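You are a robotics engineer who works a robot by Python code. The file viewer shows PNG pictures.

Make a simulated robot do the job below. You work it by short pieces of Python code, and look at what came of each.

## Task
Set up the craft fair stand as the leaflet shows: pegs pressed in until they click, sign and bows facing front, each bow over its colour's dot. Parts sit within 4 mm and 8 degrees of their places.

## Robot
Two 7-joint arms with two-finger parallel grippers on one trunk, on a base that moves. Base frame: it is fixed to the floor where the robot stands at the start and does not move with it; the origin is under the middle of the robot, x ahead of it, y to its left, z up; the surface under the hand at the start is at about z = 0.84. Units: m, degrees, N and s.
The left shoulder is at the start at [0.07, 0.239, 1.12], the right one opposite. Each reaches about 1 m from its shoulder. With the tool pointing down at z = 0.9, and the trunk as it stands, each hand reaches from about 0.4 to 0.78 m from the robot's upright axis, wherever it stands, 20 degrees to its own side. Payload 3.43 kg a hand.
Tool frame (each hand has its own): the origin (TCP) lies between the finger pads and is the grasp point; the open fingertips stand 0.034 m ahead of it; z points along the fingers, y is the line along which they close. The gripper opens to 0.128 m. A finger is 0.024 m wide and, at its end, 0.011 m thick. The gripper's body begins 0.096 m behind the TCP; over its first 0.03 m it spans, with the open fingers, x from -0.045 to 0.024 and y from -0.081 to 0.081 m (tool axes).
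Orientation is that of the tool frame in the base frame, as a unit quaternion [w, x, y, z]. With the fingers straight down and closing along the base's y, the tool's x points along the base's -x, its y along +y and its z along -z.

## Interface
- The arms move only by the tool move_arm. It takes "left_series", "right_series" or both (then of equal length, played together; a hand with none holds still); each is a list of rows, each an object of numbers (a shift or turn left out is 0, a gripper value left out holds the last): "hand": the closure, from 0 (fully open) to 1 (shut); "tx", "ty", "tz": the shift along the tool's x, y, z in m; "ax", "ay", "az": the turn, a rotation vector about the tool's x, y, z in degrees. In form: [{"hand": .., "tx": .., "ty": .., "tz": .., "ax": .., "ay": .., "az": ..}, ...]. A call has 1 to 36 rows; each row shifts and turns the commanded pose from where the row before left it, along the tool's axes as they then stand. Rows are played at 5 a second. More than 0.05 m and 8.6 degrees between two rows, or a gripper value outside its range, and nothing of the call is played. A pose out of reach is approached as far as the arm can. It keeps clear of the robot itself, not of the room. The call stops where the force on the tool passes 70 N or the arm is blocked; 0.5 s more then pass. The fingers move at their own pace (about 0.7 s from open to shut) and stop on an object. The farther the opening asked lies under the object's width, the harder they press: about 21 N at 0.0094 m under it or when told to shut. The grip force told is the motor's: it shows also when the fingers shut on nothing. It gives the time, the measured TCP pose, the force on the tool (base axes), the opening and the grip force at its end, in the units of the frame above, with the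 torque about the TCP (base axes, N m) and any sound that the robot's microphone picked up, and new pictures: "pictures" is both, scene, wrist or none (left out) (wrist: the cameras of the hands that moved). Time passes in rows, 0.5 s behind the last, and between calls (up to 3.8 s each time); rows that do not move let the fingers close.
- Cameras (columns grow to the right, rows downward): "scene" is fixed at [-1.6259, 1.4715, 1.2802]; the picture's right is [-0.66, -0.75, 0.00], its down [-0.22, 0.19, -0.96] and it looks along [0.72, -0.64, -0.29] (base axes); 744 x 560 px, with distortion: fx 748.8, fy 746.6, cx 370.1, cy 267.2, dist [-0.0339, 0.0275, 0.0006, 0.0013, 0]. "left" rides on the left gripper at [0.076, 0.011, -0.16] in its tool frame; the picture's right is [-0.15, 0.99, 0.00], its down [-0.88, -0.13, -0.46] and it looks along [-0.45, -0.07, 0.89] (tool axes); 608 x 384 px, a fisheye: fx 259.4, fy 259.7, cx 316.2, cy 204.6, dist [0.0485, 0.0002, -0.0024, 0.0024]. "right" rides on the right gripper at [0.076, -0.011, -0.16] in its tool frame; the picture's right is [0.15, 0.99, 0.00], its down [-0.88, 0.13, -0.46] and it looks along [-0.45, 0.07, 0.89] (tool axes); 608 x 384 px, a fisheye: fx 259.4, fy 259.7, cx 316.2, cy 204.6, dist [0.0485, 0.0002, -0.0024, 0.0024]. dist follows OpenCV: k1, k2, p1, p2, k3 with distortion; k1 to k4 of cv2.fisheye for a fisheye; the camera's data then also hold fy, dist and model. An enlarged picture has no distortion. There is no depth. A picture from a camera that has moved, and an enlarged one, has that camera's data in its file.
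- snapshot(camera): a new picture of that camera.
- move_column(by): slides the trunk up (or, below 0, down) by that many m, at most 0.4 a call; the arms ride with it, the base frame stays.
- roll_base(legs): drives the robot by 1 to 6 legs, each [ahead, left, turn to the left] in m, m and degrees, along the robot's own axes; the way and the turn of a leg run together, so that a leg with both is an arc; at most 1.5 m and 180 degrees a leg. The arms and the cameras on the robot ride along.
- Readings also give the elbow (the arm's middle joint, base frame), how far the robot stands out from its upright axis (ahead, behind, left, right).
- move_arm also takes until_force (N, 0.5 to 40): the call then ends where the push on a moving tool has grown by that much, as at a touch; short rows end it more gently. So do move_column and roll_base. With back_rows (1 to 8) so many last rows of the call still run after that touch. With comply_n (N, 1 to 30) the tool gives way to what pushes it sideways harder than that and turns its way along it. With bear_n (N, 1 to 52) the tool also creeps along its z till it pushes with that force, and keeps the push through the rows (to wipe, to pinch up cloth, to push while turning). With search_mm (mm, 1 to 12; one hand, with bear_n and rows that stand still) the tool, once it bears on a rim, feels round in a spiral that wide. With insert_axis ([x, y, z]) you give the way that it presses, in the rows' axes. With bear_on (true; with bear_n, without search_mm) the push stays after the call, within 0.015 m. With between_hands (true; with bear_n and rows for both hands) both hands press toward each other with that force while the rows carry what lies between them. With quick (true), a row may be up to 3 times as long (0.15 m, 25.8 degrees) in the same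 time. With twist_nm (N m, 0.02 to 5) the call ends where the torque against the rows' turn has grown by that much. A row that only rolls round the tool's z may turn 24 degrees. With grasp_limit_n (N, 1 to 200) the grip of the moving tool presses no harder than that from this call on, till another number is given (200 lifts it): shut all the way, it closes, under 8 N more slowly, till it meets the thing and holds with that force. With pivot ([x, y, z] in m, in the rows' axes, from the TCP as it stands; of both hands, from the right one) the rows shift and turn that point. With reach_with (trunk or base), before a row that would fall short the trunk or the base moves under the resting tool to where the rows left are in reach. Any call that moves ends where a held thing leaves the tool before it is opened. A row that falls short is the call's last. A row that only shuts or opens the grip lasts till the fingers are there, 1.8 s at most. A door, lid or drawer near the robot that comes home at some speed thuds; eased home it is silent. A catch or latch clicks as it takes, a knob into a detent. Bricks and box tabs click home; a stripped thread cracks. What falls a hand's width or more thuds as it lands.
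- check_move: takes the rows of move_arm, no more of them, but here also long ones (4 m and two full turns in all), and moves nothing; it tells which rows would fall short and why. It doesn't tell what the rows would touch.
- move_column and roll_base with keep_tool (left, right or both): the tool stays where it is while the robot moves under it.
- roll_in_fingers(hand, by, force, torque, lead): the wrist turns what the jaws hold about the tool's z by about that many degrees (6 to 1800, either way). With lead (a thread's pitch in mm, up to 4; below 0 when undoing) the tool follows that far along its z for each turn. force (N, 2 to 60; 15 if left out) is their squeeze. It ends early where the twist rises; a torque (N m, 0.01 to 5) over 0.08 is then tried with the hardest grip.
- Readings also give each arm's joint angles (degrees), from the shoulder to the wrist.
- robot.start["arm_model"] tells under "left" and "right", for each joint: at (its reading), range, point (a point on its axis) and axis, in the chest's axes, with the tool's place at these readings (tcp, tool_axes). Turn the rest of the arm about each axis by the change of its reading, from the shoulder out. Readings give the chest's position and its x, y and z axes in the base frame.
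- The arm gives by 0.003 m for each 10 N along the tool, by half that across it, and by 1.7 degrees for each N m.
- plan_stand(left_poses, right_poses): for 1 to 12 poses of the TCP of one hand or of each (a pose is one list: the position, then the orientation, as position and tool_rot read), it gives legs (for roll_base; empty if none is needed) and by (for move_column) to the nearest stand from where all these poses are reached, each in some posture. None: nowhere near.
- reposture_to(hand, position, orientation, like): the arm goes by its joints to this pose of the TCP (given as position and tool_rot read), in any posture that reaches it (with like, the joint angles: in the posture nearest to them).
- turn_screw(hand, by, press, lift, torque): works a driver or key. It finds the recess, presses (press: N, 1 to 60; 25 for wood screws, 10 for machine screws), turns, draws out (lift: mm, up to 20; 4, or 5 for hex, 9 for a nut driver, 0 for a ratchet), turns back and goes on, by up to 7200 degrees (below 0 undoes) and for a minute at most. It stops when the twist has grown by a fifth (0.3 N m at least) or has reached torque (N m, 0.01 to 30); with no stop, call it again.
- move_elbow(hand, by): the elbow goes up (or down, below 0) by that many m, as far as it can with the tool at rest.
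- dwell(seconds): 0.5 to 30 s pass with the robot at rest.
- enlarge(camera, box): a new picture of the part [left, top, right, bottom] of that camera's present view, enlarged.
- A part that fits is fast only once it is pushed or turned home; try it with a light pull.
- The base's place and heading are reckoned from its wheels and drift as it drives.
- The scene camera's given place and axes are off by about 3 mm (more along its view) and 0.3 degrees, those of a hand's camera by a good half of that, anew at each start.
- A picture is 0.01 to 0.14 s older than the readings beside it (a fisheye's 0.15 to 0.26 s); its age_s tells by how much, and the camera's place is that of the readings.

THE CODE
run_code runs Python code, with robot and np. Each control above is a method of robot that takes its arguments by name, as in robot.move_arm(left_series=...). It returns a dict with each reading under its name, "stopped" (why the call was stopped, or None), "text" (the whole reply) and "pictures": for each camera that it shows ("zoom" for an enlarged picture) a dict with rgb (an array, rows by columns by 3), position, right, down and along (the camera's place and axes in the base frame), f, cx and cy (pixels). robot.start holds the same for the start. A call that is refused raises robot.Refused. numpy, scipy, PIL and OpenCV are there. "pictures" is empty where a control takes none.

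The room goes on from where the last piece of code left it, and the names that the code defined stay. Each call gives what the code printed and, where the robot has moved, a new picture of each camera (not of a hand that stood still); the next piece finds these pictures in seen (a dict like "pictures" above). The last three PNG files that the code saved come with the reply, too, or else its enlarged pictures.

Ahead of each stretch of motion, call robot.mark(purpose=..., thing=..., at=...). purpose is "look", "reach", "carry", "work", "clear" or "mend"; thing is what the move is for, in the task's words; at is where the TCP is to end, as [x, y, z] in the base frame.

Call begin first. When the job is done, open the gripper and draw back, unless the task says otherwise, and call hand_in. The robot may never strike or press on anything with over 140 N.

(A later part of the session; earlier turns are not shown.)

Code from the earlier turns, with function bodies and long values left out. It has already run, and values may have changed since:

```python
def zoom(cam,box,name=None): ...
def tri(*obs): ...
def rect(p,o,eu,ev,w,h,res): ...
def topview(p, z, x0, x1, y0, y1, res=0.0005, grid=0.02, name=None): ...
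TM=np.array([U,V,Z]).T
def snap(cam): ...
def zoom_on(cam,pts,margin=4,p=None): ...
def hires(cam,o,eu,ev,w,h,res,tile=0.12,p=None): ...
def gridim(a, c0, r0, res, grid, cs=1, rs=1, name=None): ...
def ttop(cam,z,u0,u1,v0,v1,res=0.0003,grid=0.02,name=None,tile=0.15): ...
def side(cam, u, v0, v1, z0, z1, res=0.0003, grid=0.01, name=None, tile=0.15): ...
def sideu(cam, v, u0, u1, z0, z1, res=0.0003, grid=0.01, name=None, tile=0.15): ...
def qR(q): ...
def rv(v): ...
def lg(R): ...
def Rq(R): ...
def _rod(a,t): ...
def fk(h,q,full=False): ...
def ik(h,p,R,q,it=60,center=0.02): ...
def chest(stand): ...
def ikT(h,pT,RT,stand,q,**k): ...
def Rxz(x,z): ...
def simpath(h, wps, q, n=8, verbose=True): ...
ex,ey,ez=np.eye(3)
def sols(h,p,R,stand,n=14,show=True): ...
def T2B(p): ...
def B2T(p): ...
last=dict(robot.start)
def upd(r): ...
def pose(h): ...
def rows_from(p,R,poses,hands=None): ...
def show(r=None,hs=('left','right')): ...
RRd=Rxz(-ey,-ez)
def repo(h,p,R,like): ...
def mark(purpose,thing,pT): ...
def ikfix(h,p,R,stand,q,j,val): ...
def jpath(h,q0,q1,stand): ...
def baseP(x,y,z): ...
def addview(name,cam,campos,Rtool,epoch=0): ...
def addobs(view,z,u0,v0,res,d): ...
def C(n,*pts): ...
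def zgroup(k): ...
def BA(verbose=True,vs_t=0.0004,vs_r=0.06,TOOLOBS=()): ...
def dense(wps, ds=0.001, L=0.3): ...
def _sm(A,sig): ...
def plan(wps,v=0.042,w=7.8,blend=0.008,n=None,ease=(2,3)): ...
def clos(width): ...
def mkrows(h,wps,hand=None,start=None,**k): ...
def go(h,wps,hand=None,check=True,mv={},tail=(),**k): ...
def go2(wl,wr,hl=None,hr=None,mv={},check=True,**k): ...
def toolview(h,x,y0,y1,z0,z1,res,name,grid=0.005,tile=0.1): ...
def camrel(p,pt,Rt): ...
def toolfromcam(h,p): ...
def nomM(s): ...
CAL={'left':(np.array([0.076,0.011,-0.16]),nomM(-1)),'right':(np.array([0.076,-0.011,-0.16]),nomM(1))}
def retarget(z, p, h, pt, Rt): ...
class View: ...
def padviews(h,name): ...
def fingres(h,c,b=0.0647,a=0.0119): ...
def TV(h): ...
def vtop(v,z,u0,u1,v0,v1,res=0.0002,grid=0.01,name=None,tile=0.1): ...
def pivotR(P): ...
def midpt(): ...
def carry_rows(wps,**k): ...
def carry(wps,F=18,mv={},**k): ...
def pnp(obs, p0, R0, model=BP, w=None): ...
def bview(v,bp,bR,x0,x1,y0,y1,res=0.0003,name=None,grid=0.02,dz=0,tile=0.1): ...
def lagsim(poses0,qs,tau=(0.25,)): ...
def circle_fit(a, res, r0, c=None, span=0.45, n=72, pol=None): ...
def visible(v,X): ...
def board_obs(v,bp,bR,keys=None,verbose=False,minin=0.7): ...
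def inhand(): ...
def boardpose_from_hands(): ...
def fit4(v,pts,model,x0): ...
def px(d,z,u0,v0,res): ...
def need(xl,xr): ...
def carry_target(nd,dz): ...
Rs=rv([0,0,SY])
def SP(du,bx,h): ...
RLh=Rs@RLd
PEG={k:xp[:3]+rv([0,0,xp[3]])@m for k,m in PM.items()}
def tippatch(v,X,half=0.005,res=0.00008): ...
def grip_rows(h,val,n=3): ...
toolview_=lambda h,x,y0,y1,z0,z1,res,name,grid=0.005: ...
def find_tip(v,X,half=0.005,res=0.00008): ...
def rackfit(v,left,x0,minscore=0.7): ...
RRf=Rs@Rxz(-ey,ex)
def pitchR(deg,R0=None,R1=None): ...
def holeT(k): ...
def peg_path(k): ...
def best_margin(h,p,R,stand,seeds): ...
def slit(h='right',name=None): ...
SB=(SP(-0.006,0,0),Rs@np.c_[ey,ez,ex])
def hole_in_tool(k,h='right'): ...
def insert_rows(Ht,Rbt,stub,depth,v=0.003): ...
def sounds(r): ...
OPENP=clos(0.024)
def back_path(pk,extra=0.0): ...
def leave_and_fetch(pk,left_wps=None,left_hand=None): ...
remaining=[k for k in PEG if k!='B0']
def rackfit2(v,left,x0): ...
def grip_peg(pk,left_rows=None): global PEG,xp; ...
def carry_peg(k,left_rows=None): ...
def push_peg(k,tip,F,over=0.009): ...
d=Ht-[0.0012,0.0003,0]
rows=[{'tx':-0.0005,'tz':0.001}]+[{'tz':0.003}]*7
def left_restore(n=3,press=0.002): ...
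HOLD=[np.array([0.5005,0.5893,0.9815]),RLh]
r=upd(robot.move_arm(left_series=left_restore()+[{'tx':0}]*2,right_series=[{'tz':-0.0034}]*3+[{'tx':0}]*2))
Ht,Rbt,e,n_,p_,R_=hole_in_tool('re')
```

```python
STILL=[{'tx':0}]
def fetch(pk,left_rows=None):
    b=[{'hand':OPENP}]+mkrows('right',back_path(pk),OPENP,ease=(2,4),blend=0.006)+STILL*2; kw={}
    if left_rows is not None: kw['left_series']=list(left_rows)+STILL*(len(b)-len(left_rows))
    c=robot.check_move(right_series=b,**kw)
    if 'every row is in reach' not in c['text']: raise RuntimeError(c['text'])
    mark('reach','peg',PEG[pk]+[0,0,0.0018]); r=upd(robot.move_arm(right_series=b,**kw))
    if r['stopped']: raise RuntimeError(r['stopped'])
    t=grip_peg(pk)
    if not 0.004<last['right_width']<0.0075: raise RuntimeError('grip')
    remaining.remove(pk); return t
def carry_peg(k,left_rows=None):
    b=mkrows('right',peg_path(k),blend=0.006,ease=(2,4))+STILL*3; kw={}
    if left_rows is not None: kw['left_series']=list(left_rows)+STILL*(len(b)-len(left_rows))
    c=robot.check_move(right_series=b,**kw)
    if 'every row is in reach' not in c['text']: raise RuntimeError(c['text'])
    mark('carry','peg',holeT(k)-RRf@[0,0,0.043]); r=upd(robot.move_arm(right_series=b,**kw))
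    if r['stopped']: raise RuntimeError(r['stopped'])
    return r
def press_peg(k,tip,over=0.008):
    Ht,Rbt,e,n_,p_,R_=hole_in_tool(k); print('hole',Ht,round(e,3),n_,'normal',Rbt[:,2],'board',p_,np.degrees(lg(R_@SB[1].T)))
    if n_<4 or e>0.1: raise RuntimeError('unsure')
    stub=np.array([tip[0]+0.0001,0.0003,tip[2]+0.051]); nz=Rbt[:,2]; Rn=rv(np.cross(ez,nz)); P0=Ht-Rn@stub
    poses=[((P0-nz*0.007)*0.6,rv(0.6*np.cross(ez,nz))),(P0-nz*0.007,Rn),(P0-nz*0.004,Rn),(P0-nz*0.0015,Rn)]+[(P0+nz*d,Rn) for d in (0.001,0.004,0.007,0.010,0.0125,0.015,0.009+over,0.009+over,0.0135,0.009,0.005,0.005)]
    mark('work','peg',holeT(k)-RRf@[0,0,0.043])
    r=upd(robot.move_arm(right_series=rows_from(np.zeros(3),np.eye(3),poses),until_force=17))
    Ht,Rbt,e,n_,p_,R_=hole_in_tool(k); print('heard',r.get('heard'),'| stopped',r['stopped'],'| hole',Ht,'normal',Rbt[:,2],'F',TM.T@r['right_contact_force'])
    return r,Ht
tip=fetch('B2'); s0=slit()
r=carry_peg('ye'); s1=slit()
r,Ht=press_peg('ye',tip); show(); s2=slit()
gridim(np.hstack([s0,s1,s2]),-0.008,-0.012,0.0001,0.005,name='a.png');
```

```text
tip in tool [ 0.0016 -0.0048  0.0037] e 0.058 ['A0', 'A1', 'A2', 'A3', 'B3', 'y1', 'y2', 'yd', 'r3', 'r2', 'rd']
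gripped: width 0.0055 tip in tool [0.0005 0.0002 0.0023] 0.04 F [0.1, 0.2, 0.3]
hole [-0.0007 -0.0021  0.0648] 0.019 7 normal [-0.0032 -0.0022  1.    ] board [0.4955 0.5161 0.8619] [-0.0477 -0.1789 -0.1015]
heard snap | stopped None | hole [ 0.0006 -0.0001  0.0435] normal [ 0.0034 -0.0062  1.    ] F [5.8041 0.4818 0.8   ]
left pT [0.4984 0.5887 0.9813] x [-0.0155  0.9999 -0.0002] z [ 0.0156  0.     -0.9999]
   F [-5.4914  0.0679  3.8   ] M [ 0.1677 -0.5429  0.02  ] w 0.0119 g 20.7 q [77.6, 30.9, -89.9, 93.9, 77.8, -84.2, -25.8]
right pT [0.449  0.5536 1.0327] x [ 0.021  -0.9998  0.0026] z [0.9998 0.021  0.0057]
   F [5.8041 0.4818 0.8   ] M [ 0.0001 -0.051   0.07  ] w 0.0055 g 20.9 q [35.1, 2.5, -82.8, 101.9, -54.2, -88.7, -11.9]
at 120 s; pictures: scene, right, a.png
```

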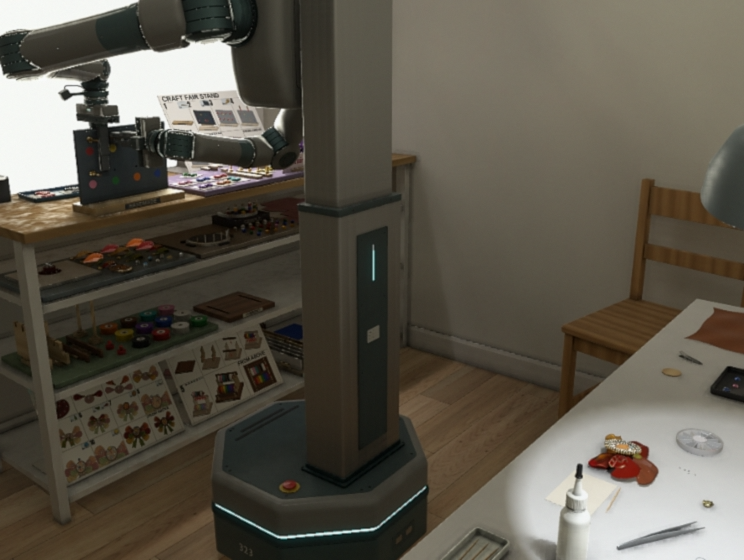

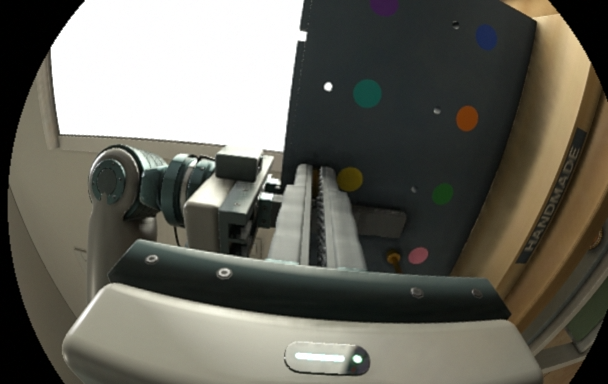

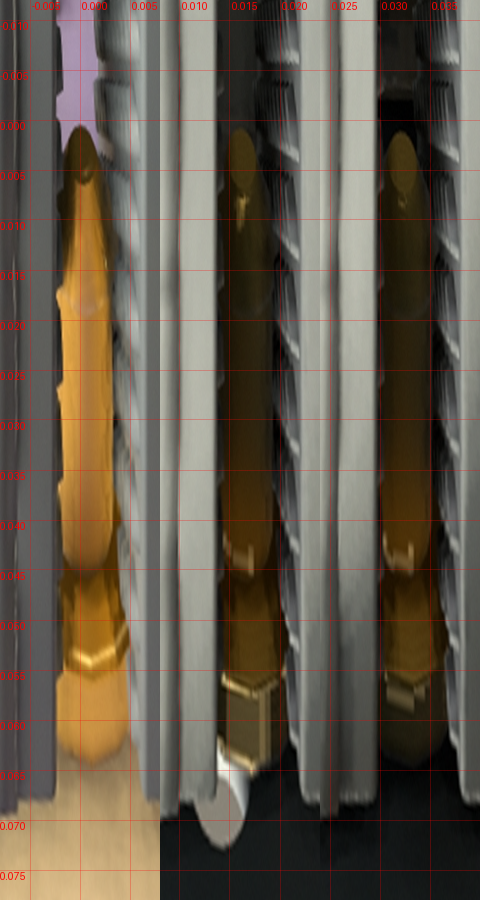

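```python
def back_path(pk):
    p,R=pose('right'); F=TM.T@np.array(last['right_contact_force']); G=PEG[pk]+[0.002+0.0003*max(F[0],0),0,0.0008]
    return [(p-RRf@[0,0,0.040],RRf),(np.array([0.408,p[1]-0.09,max(p[2]+0.015,0.965)]),pitchR(82)),(np.array([0.5*(G[0]+0.43),G[1]+0.06,0.985]),pitchR(12)),(G+[0,0,0.045],RRd),(G,RRd)]
def do_peg(pk,k,left_fetch=None,left_carry=None):
    global tip
    tip=fetch(pk,left_fetch); s0=slit()
    carry_peg(k,left_carry); s1=slit()
    r,Ht=press_peg(k,tip); show(); s2=slit()
    gridim(np.hstack([s0,s1,s2]),-0.008,-0.012,0.0001,0.005,name='a.png'); return r
r=do_peg('B3','gr')
```

```text
tip in tool [-0.0004 -0.0014  0.0028] e 0.065 ['A2', 'A3', 'y0', 'y1', 'y2', 'yd']
gripped: width 0.0057 tip in tool [0.001  0.0005 0.0026] 0.061 F [-0.3, -0.1, 0.3]
hole [ 0.0001 -0.0018  0.0664] 0.017 6 normal [-0.0032 -0.0046  1.    ] board [0.4962 0.5176 0.8608] [-0.0257 -0.2274  0.0118]
heard None | stopped stopped in row 12 (right hand): the force on the tool changed by as much as was asked; the commanded pose now lies on the row's line, as far along as the tool got | hole [0.0017 0.0006 0.0521] normal [-0.0161 -0.0143  0.9998] F [-1.5705  0.8207 -0.1   ]
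left pT [0.5046 0.5904 0.9811] x [-0.0383  0.9993  0.0008] z [ 0.0171  0.0015 -0.9999]
   F [ 2.0212 -0.6041  2.4   ] M [ 0.0396 -0.2117  0.19  ] w 0.0119 g 21.2 q [77.6, 30.6, -89.7, 92.8, 77.9, -84.2, -25.4]
right pT [0.4493 0.555  0.9436] x [ 0.023  -0.9997 -0.0016] z [0.9997 0.023  0.0042]
   F [-1.5705  0.8207 -0.1   ] M [ 0.0098 -0.0019 -0.01  ] w 0.0057 g 21.0 q [25.4, 1.4, -78.2, 89.3, -64.7, -77.4, -3.1]
at 135 s; pictures: scene, right, left, a.png
```

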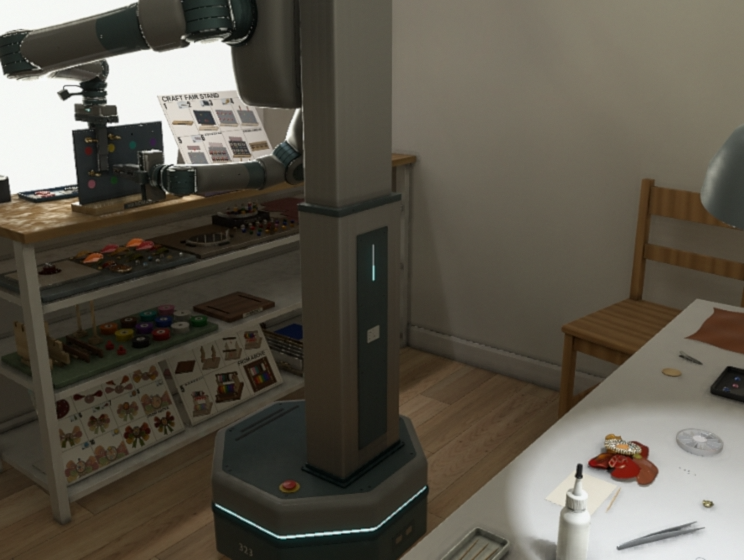

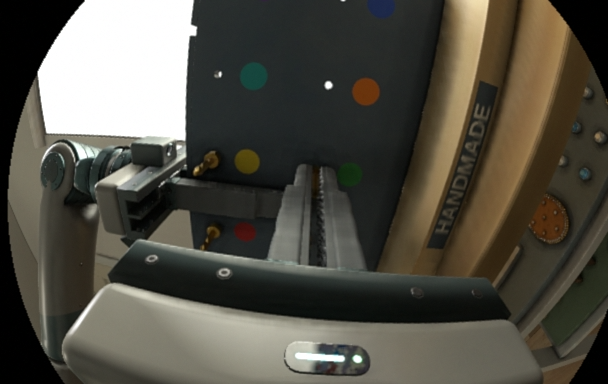

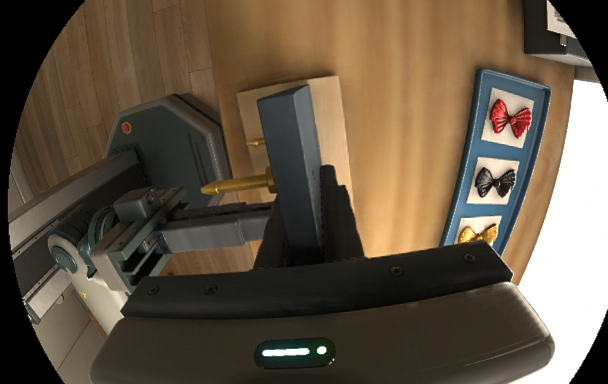

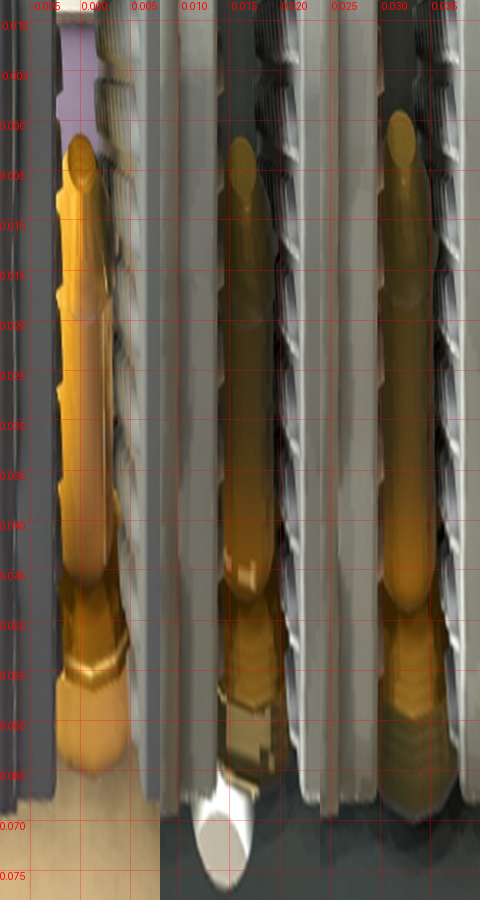

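```python
mark('mend','peg',pose('right')[0]-[0.009,0,0])
r=upd(robot.move_arm(left_series=STILL+left_restore()+STILL*2,right_series=[{'tz':-0.004},{'tz':-0.004},{'tz':-0.002}]+STILL*3)); show(r)
Ht,Rbt,e,n_,p_,R_=hole_in_tool('gr'); print(Ht,e,n_,Rbt[:,2],p_)
def slit2(name):
    v=View('right'); a=v.rect([0,-0.008,-0.006],ey,ez,0.016,0.084,0.0001); b=np.clip(255*(a/max(60.,np.percentile(a[:,60:120],97)))**0.7,0,255).astype(np.uint8)
    gridim(np.hstack([a,b]),-0.008,-0.006,0.0001,0.005,name=name)
def pegpose(zt,zapp_tip,zapp_cb):
    cx,cz=CAL['right'][0][0],CAL['right'][0][2]
    xt=cx*(1-(zt-cz)/(zapp_tip-cz)); xc=cx*(1-(zt+0.042-cz)/(zapp_cb-cz))-0.0064; s=(xc-xt)/0.042
    return np.array([xc+0.009*s,0.0003,zt+0.051]),np.array([s,0,1])/np.hypot(s,1)
slit2('a.png'); zoom('scene',[100,152,135,182],'b.png');
```

```text
t 135.9 stopped: None
{'left_mean force': [3.51, 2.19, 4.35], 'right_mean force': [0.12, 0.03, -0.31], "left joints allow a turn about the tool's z of": [140.0, -200.0], "right joints allow a turn about the tool's z of": [180.0, -220.0]}
left pT [0.5014 0.5891 0.981 ] x [-0.0171  0.9999 -0.0012] z [ 0.0113 -0.001  -0.9999]
   F [4.6852 1.0092 3.9   ] M [ 0.1127 -0.4607  0.23  ] w 0.0119 g 20.9 q [77.5, 30.8, -89.6, 93.2, 78.2, -84.3, -26.3]
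right pT [0.438  0.5552 0.9435] x [ 0.023  -0.9997 -0.0016] z [0.9997 0.023  0.0042]
   F [ 0.5886 -0.1165  0.1   ] M [ 0.0314  0.004  -0.01  ] w 0.0057 g 20.6 q [24.5, 1.5, -78.7, 90.2, -65.4, -78.1, -3.4]
[ 0.0024 -0.0003  0.0582] 0.02756354098511088 5 [ 0.0049 -0.0074  1.    ] [0.4978 0.5183 0.862 ]
at 136 s; pictures: scene, right, left, a.png, b.png
```

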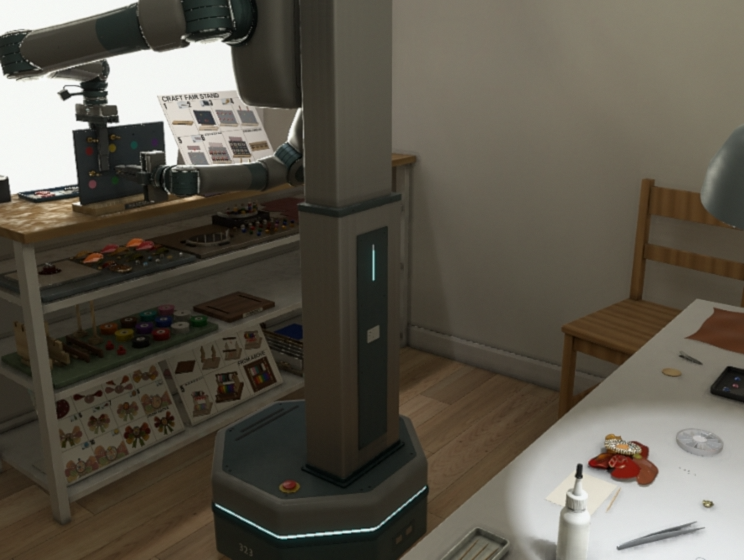

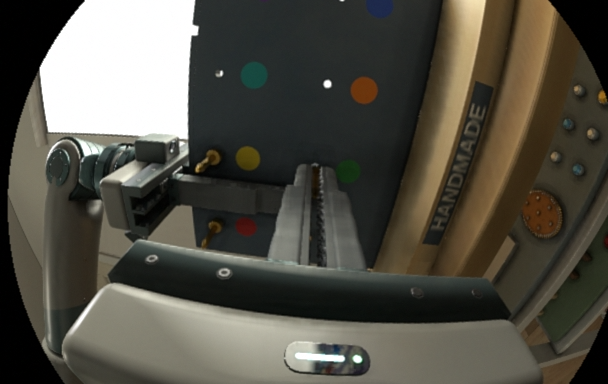

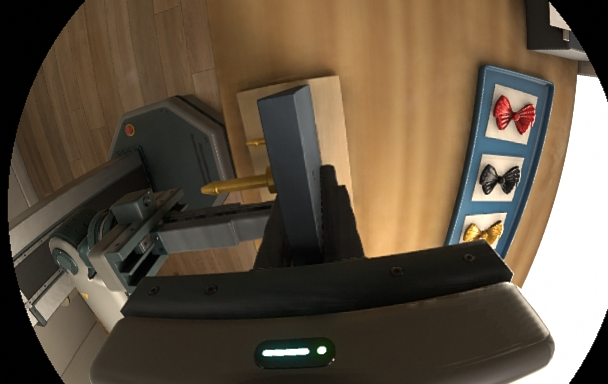

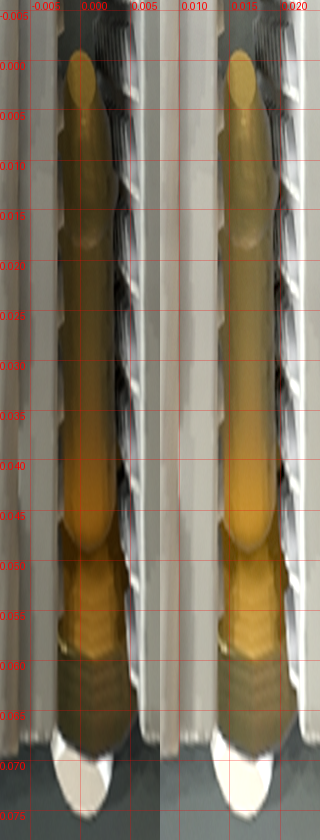

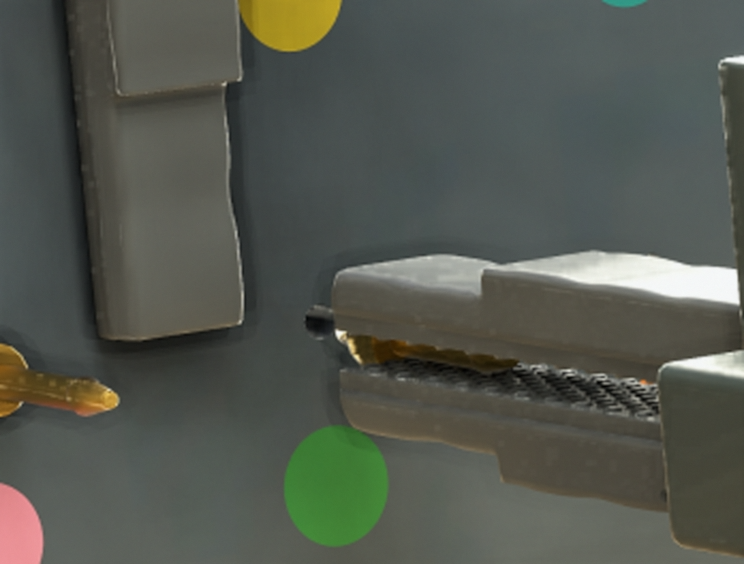

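```python
def pegpose(zt,zapp_tip,zapp_cb):
    cx,cz=CAL['right'][0][0],CAL['right'][0][2]
    xt=cx*(1-(zt-cz)/(zapp_tip-cz)); xc=cx*(1-(zt+0.042-cz)/(zapp_cb-cz))-0.0064; s=(xc-xt)/0.042
    return np.array([xc+0.010*s,0.0003,zt+0.052]),np.array([s,0,1])/np.hypot(s,1)
def press_peg(k,stub,pd,over=0.008):
    Ht,Rbt,e,n_,p_,R_=hole_in_tool(k); print('hole',Ht,round(e,3),n_,'normal',Rbt[:,2],'stub',stub,pd)
    if n_<4 or e>0.1: raise RuntimeError('unsure')
    nz=Rbt[:,2]; w=np.cross(pd,nz); Rn=rv(w); P0=Ht-Rn@stub; gap=min(0.006,P0@nz)
    poses=[((P0-nz*gap)*0.6,rv(0.6*w)),(P0-nz*gap,Rn),(P0-nz*min(gap,0.0035),Rn),(P0-nz*0.0015,Rn)]+[(P0+nz*d,Rn) for d in (0.001,0.004,0.007,0.010,0.013,0.016,0.010+over,0.010+over,0.0145,0.010,0.0065,0.0065)]
    mark('work','peg',holeT(k)-RRf@[0,0,0.043])
    r=upd(robot.move_arm(right_series=rows_from(np.zeros(3),np.eye(3),poses),until_force=17))
    Ht,Rbt,e,n_,p_,R_=hole_in_tool(k); print('heard',r.get('heard'),'| stopped',r['stopped'],'| hole',Ht,'normal',Rbt[:,2],'F',TM.T@r['right_contact_force'])
    return r,Ht
stub,pd=pegpose(0.0002,0.0019,0.0699)
r,Ht=press_peg('gr',stub,pd); show(); slit2('a.png')
```

```text
hole [ 0.0024 -0.0003  0.0582] 0.023 5 normal [ 0.0048 -0.0075  1.    ] stub [0.0033 0.0003 0.0522] [0.0481 0.     0.9988]
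heard snap | stopped None | hole [0.0031 0.0001 0.0423] normal [0.0498 0.0024 0.9988] F [-0.1729 -1.9027 -2.2   ]
left pT [0.4997 0.5889 0.9823] x [-0.0143  0.9999  0.0022] z [ 0.0059  0.0023 -1.    ]
   F [0.8615 0.7469 4.1   ] M [ 0.761  -0.0182  0.03  ] w 0.0118 g 21.0 q [77.5, 30.7, -89.7, 93.2, 78.4, -84.5, -26.5]
right pT [0.452  0.5555 0.9439] x [ 0.0622 -0.9981  0.0021] z [0.998  0.0623 0.0088]
   F [-0.1729 -1.9027 -2.2   ] M [-0.0119  0.0941 -0.02  ] w 0.0057 g 21.1 q [26.1, 2.9, -78.8, 90.1, -64.0, -75.2, -2.3]
at 139 s; pictures: scene, right, a.png
```

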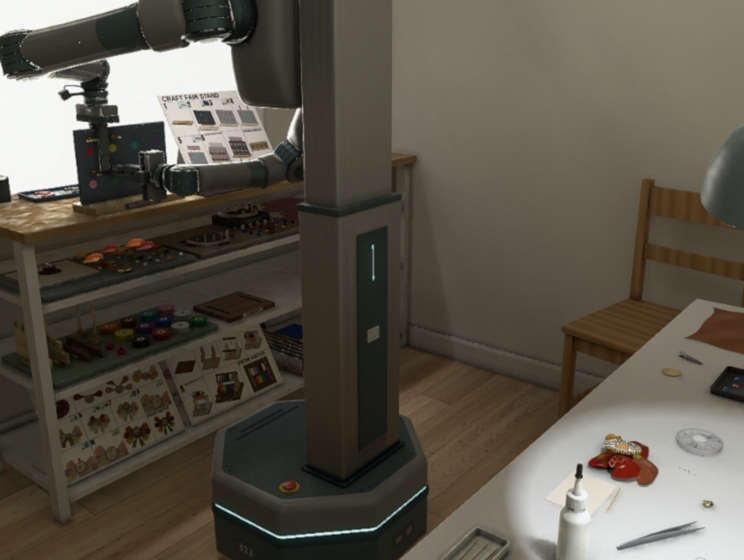

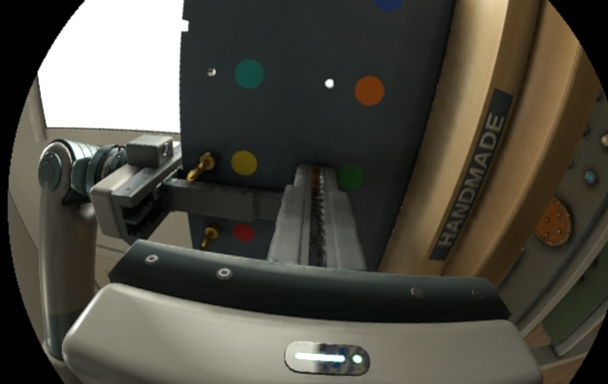

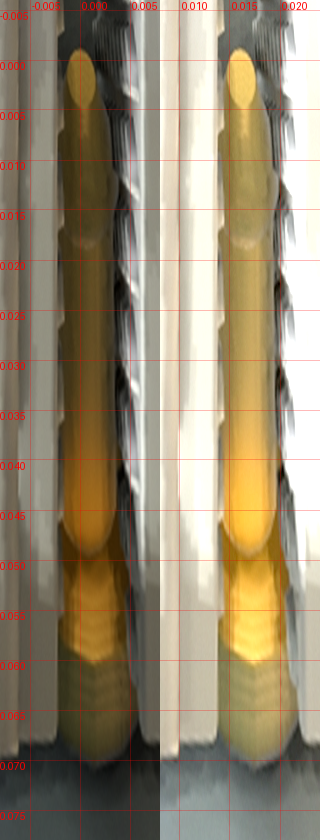

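```python
r=upd(robot.move_arm(right_series=[{'tz':-0.002},{'tz':-0.002}])); Ht,*_=hole_in_tool('gr'); print('pull',TM.T@r['right_contact_force'],Ht)
if Ht[2]<0.0436:
    HOLD=[HOLD[0]+Rs@[0,-0.144,0.001],RLh]
    lrows=STILL*5+[{'hand':0.0}]*4+mkrows('left',[tuple(HOLD)],0.0,v=0.03)+[{'hand':clos(0.04)}]*2+[{'hand':clos(0.022)}]
    print(len(lrows))
    def peg_path(k):
        p,R=pose('right'); H=holeT(k); pre=H-RRf@[0,0,0.066]; p2=np.array([0.5*(p[0]+0.43),p[1]+0.06,0.99])
        return [(p+[0,0,0.05],R),(p2,pitchR(12)),(np.array([0.412,H[1]-0.09,H[2]+0.015]),pitchR(82)),(np.array([0.413,H[1]-0.008,H[2]]),RRf),(pre,RRf)]
    def carry_peg(k,left_rows=None):
        p,R=pose('right'); first=[{'tz':-0.005},{'tz':-0.010}]
        b=first+mkrows('right',peg_path(k),blend=0.005,ease=(2,4),start=(p+[0,0,0.015],R))+STILL*3; kw={}
        if left_rows is not None: kw['left_series']=list(left_rows)+STILL*(len(b)-len(left_rows))
        c=robot.check_move(right_series=b,**kw)
        if 'every row is in reach' not in c['text']: raise RuntimeError(c['text'])
        mark('carry','peg',holeT(k)-RRf@[0,0,0.043]); r=upd(robot.move_arm(right_series=b,**kw))
        if r['stopped']: raise RuntimeError(r['stopped'])
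        return r
    tip=fetch('A0',lrows); show(); slit2('a.png'); zoom('scene',[60,115,180,220],'b.png')
```

```text
pull [ 5.8041  0.4818 -3.    ] [0.0031 0.0002 0.0429]
19
tip in tool [0.0002 0.0009 0.0026] e 0.097 ['A1', 'A2', 'A3', 'y0', 'y1', 'y2', 'yd', 'r3']
gripped: width 0.0057 tip in tool [0.0006 0.0003 0.0029] 0.095 F [-0.8, -1.2, 0.1]
left pT [0.5025 0.4446 0.9833] x [-0.0155  0.9999 -0.0019] z [-0.0087 -0.0021 -1.    ]
   F [-0.0787  0.1175  0.1   ] M [ 0.004  -0.0314 -0.01  ] w 0.0219 g 0.1 q [77.8, 13.7, -89.5, 83.0, 78.7, -86.1, -19.8]
right pT [0.4237 0.0366 0.9138] x [ 0.0043 -1.      0.0023] z [-0.0059 -0.0023 -1.    ]
   F [-1.0178 -1.0218  0.1   ] M [-0.0118 -0.0079  0.02  ] w 0.0057 g 21.0 q [35.6, 51.9, -40.6, 101.3, 60.6, -97.3, -56.4]
at 147 s; pictures: scene, right, left, a.png, b.png
```

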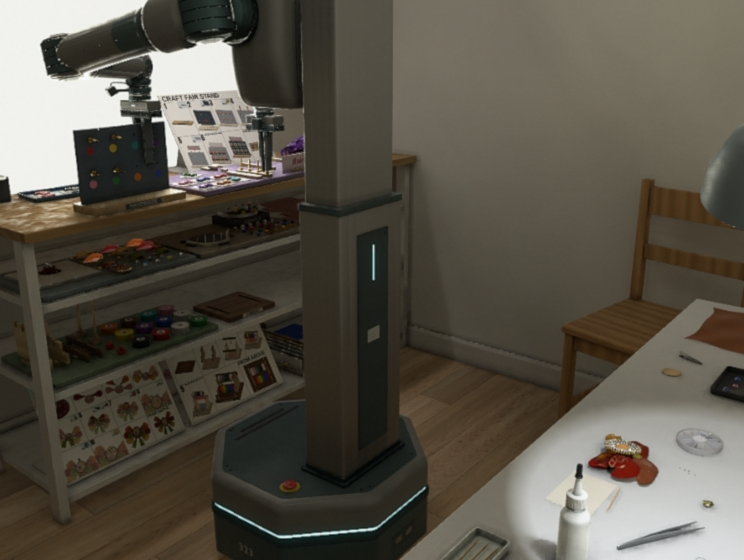

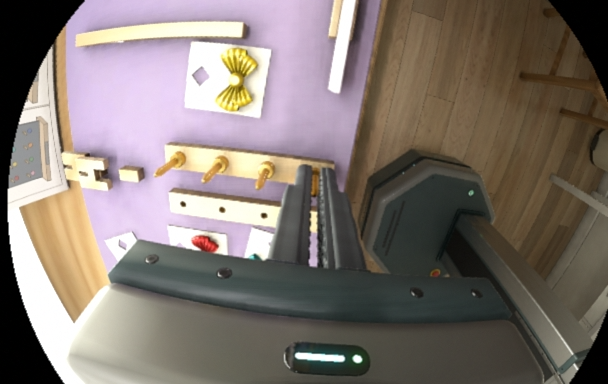

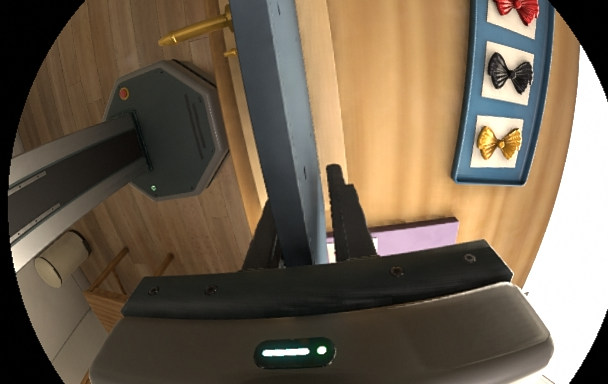

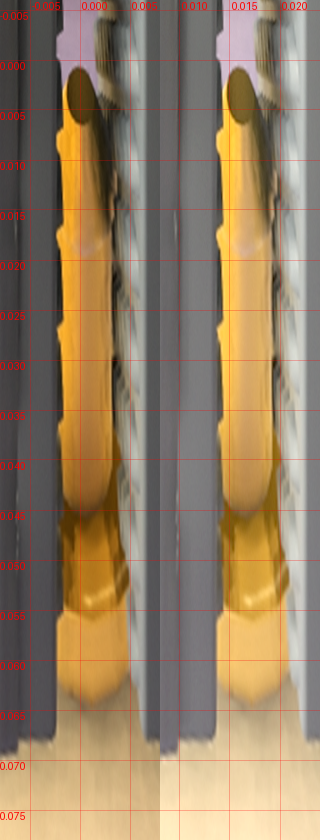

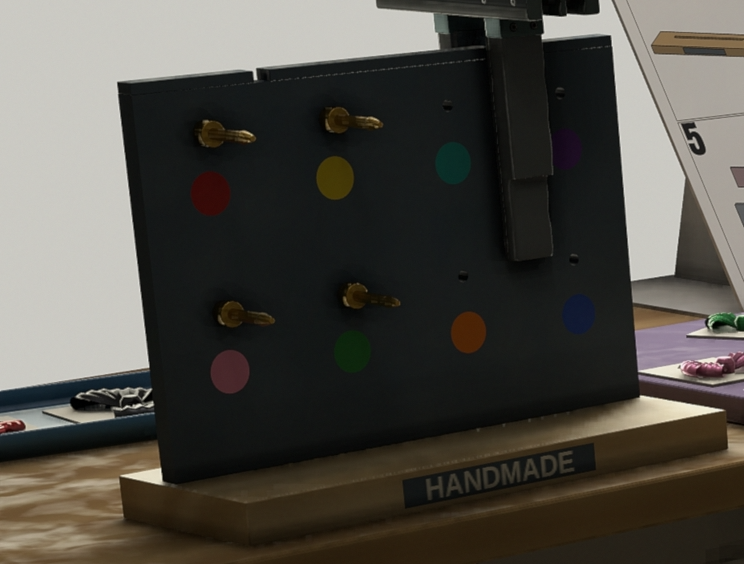

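```python
lrows=left_restore(2,0.0)+[{'hand':1.0}]*4+[{'tz':0.001}]*2
r=carry_peg('te',lrows); show(r); print(B2T(last['right_elbow'])); slit2('a.png')
```

```text
t 152.5 stopped: None
{'left_mean force': [-1.53, -2.1, 4.35], 'right_mean force': [-0.08, 0.17, -0.04], "left joints allow a turn about the tool's z of": [150.0, -210.0], "right joints allow a turn about the tool's z of": [200.0, -180.0]}
left pT [0.504  0.4445 0.9822] x [-0.0227  0.9997  0.0047] z [-0.0039  0.0046 -1.    ]
   F [-1.8007 -1.8862  4.4   ] M [ 0.0703  0.1492 -0.04  ] w 0.0122 g 20.3 q [77.7, 13.3, -89.7, 82.4, 78.4, -86.3, -19.5]
right pT [0.4312 0.4812 1.0311] x [ 0.0139 -0.9999 -0.0049] z [0.9999 0.0139 0.0015]
   F [-0.5691  0.2146 -0.3   ] M [-0.0255  0.0254  0.01  ] w 0.0057 g 21.3 q [26.6, 10.7, -75.7, 112.3, -58.5, -82.8, -16.6]
[0.1381 0.1516 0.9604]
at 152 s; pictures: scene, right, left, a.png
```

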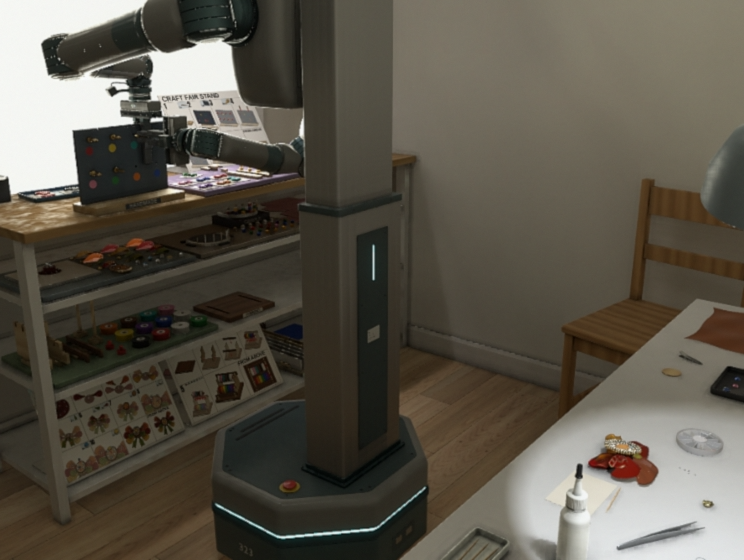

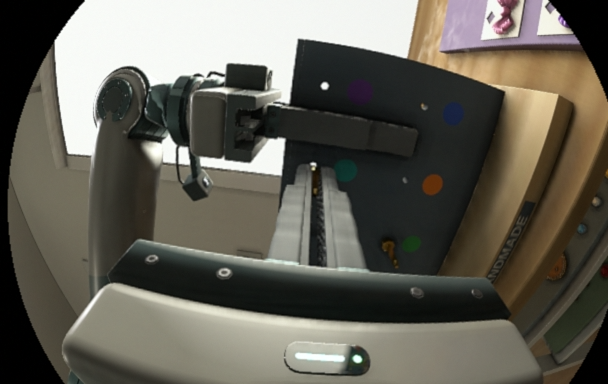

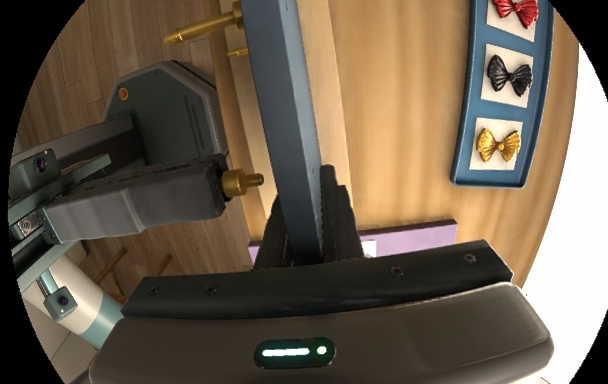

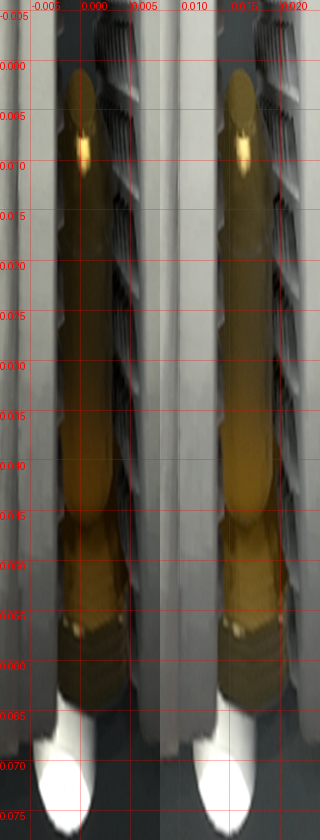

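```python
def ok(r,Ht): return r.get('heard')=='snap' and not r['stopped'] and Ht[2]<0.0452
stub,pd=pegpose(tip[2],0.0038,0.0655)
r,Ht=press_peg('te',stub,pd); show()
if ok(r,Ht):
    tip=fetch('A1'); r=carry_peg('or'); show(r)
slit2('a.png')
```

```text
hole [ 0.0002 -0.0016  0.0664] 0.03 5 normal [-0.0065  0.0063  1.    ] stub [0.0006 0.0003 0.0549] [0.0042 0.     1.    ]
heard snap | stopped None | hole [ 0.0001 -0.0001  0.0442] normal [ 0.0056 -0.0036  1.    ] F [ 4.5463  1.8522 -0.4   ]
left pT [0.5038 0.4447 0.9822] x [-0.0215  0.9997  0.0072] z [-0.0008  0.0072 -1.    ]
   F [-5.9984 -1.4628  4.8   ] M [ 0.0706 -0.0038 -0.01  ] w 0.0122 g 20.7 q [77.7, 13.3, -89.7, 82.6, 78.1, -86.2, -19.3]
right pT [0.4529 0.4813 1.0336] x [ 0.0269 -0.9996  0.0033] z [ 0.9996  0.0269 -0.0064]
   F [ 4.5463  1.8522 -0.4   ] M [0.0019 0.0098 0.07  ] w 0.0057 g 20.6 q [28.5, 10.9, -74.4, 110.9, -55.6, -81.1, -16.5]
tip in tool [-0.0002  0.0015  0.0003] e 0.067 ['A2', 'A3', 'y0', 'y1', 'y2', 'yd', 'r3']
gripped: width 0.0056 tip in tool [ 0.0002 -0.0007  0.0028] 0.042 F [0.5, -0.2, -0.4]
t 168.4 stopped: None
{'left_mean force': [-1.85, -2.17, 4.26], 'right_mean force': [0.29, -0.03, -0.01], "right joints allow a turn about the tool's z of": [180.0, -200.0]}
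left pT [0.5045 0.4448 0.9822] x [-0.0227  0.9997  0.0062] z [-0.0051  0.0061 -1.    ]
   F [-2.3484 -2.5932  4.4   ] M [0.0859 0.2277 0.01  ] w 0.0122 g 20.7 q [77.7, 13.2, -89.7, 82.1, 78.4, -86.3, -19.7]
right pT [0.4313 0.4824 0.9416] x [ 0.0108 -0.9999  0.0053] z [ 0.9999  0.0108 -0.0066]
   F [-0.236   0.3526  0.5   ] M [-0.004   0.0314 -0.01  ] w 0.0057 g 21.5 q [19.4, 9.6, -72.9, 99.5, -66.6, -73.9, -6.5]
at 168 s; pictures: scene, right, a.png
```

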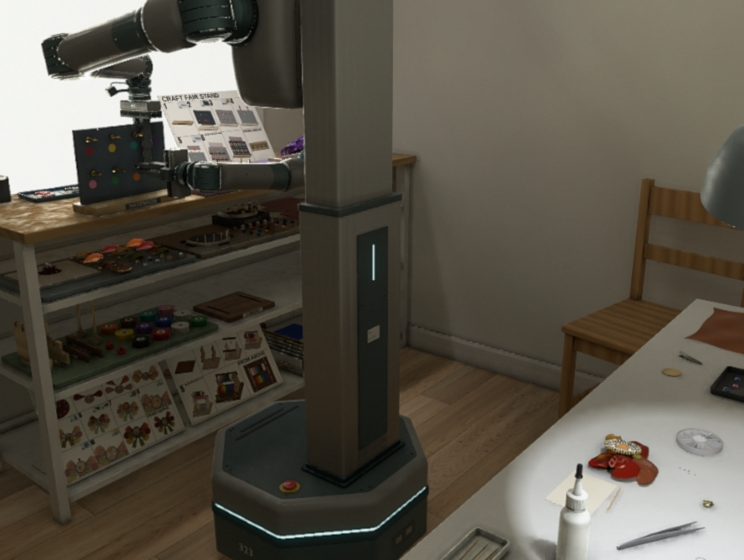

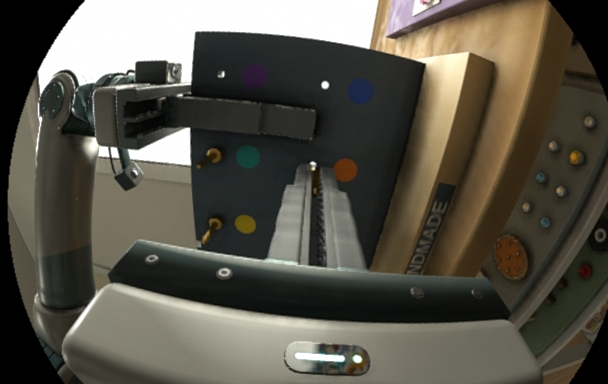

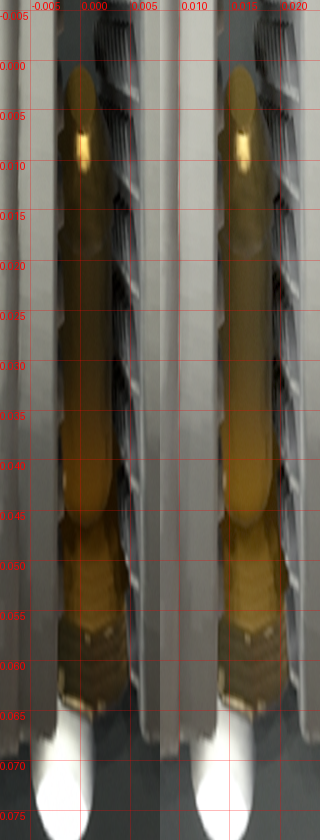

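```python
stub,pd=pegpose(tip[2],0.0037,0.0658); stub[1]=0.0001
r,Ht=press_peg('or',stub,pd); show()
if ok(r,Ht):
    tip=fetch('A2'); r=carry_peg('pu'); show(r)
slit2('a.png')
```

```text
hole [ 0.0011 -0.002   0.0651] 0.01 5 normal [-0.0135  0.0016  0.9999] stub [0.0008 0.0001 0.0548] [0.0072 0.     1.    ]
heard None | stopped stopped in row 12 (right hand): the force on the tool changed by as much as was asked; the commanded pose now lies on the row's line, as far along as the tool got | hole [-0.0002 -0.0016  0.0522] normal [ 0.0265 -0.0265  0.9993] F [-0.3516 -0.7459 -0.4   ]
left pT [0.5099 0.4466 0.9812] x [-0.0128  0.9999  0.0042] z [ 0.0146  0.0043 -0.9999]
   F [ 1.2772 -1.2723  0.    ] M [-0.0175 -0.0883 -0.07  ] w 0.0122 g 20.5 q [77.8, 13.5, -89.7, 82.4, 77.5, -85.7, -20.2]
right pT [0.4527 0.4827 0.9438] x [ 0.04   -0.9992  0.0039] z [ 0.9992  0.0399 -0.0095]
   F [-0.3516 -0.7459 -0.4   ] M [-0.0176 -0.0373 -0.02  ] w 0.0057 g 21.0 q [20.9, 10.2, -71.7, 98.7, -64.6, -70.9, -6.1]
at 171 s; pictures: scene, right, left, a.png
```

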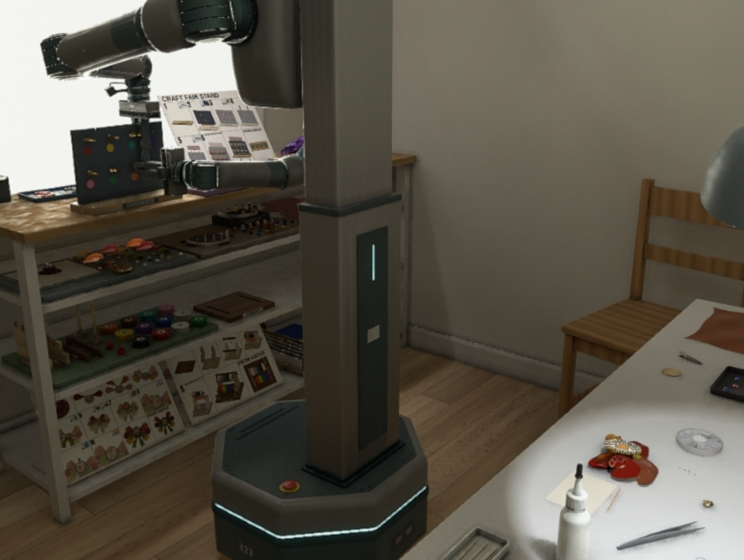

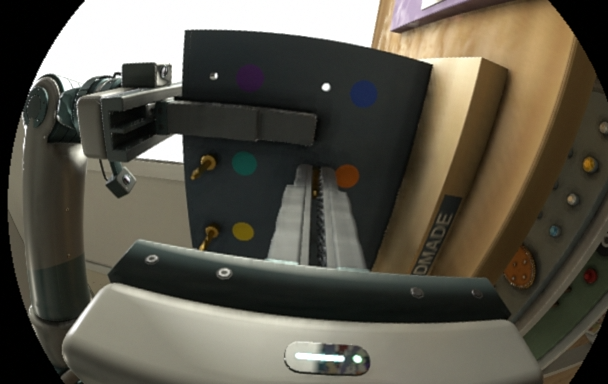

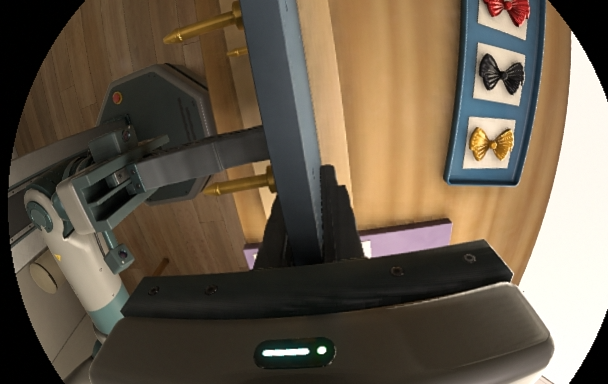

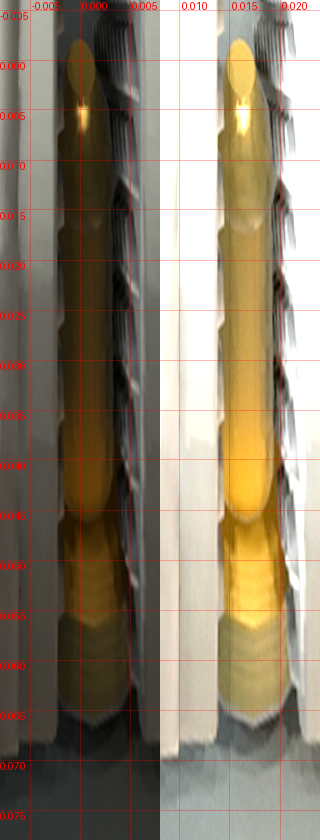

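```python
mark('mend','peg',pose('right')[0]-[0.011,0,0])
r=upd(robot.move_arm(left_series=STILL+left_restore()+STILL*2,right_series=[{'tz':-0.004},{'tz':-0.004},{'tz':-0.004}]+STILL*3)); show(r)
def line_up(k,stub,gap=0.003):
    Ht,Rbt,e,n_,p_,R_=hole_in_tool(k); nz=Rbt[:,2]; d=Ht-stub; print('before: hole-stub',d,round(e,3),n_,'normal',nz)
    if n_<4 or e>0.1: raise RuntimeError('unsure')
    d=d-nz*gap; d[2]=max(d[2],0)
    mark('carry','peg',holeT(k)-RRf@[0,0,0.043])
    r=upd(robot.move_arm(right_series=[dict(tx=float(d[0]*0.7),ty=float(d[1]*0.7),tz=float(d[2]*0.5)),dict(tx=float(d[0]*0.3),ty=float(d[1]*0.3),tz=float(d[2]*0.5))]+STILL*2))
def press_peg(k,stub,over=0.008):
    Ht,Rbt,e,n_,p_,R_=hole_in_tool(k); nz=Rbt[:,2]; P0=Ht-stub; print('close: hole-stub',P0,round(e,3),n_,'normal',nz)
    if n_<4 or e>0.1 or np.hypot(*P0[:2])>0.0016: raise RuntimeError('unsure')
    gap=P0@nz
    poses=[(P0-nz*min(gap,0.002),np.eye(3))]+[(P0+nz*d,np.eye(3)) for d in (-0.0008,0.001,0.004,0.007,0.010,0.013,0.016,0.010+over,0.010+over,0.0145,0.010,0.006,0.006)]
    mark('work','peg',holeT(k)-RRf@[0,0,0.043])
    r=upd(robot.move_arm(right_series=rows_from(np.zeros(3),np.eye(3),poses),until_force=15))
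    Ht,Rbt,e,n_,p_,R_=hole_in_tool(k); print('heard',r.get('heard'),'| stopped',r['stopped'],'| hole',Ht,'normal',Rbt[:,2],'F',TM.T@r['right_contact_force'])
    return r,Ht
stub,pd=pegpose(0.0002,0.0008,0.0665); stub[1]=0.0001; print(stub,pd)
line_up('or',stub)
Ht,Rbt,e,n_,p_,R_=hole_in_tool('or'); print(Ht-stub,Rbt[:,2]); slit2('a.png'); zoom('left',[215,125,285,175],'b.png');
```

```text
t 172.6 stopped: None
{'left_mean force': [2.58, 0.16, 0.71], 'right_mean force': [-0.51, -0.4, -0.2], "left joints allow a turn about the tool's z of": [150.0, -200.0], "right joints allow a turn about the tool's z of": [190.0, -210.0]}
left pT [0.5036 0.4448 0.9818] x [-0.0171  0.9999  0.0013] z [ 0.0143  0.0016 -0.9999]
   F [ 1.589  -0.2127  1.6   ] M [ 0.8674 -0.3043 -0.21  ] w 0.0122 g 20.8 q [77.6, 13.7, -89.7, 83.6, 77.4, -85.8, -19.0]
right pT [0.4407 0.481  0.9428] x [ 0.0391 -0.9992  0.0026] z [ 0.9992  0.0391 -0.0124]
   F [ 0.9625 -0.8022 -0.1   ] M [-0.0079  0.0118 -0.02  ] w 0.0057 g 20.7 q [19.8, 10.6, -72.1, 100.1, -65.4, -71.5, -6.6]
[0.0022 0.0001 0.0522] [0.0364 0.     0.9993]
before: hole-stub [-0.0019 -0.0016  0.006 ] 0.022 5 normal [ 0.0257 -0.0273  0.9993]
[ 0.0006 -0.0007  0.0017] [ 0.0238 -0.0229  0.9995]
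at 174 s; pictures: scene, right, left, a.png, b.png
```

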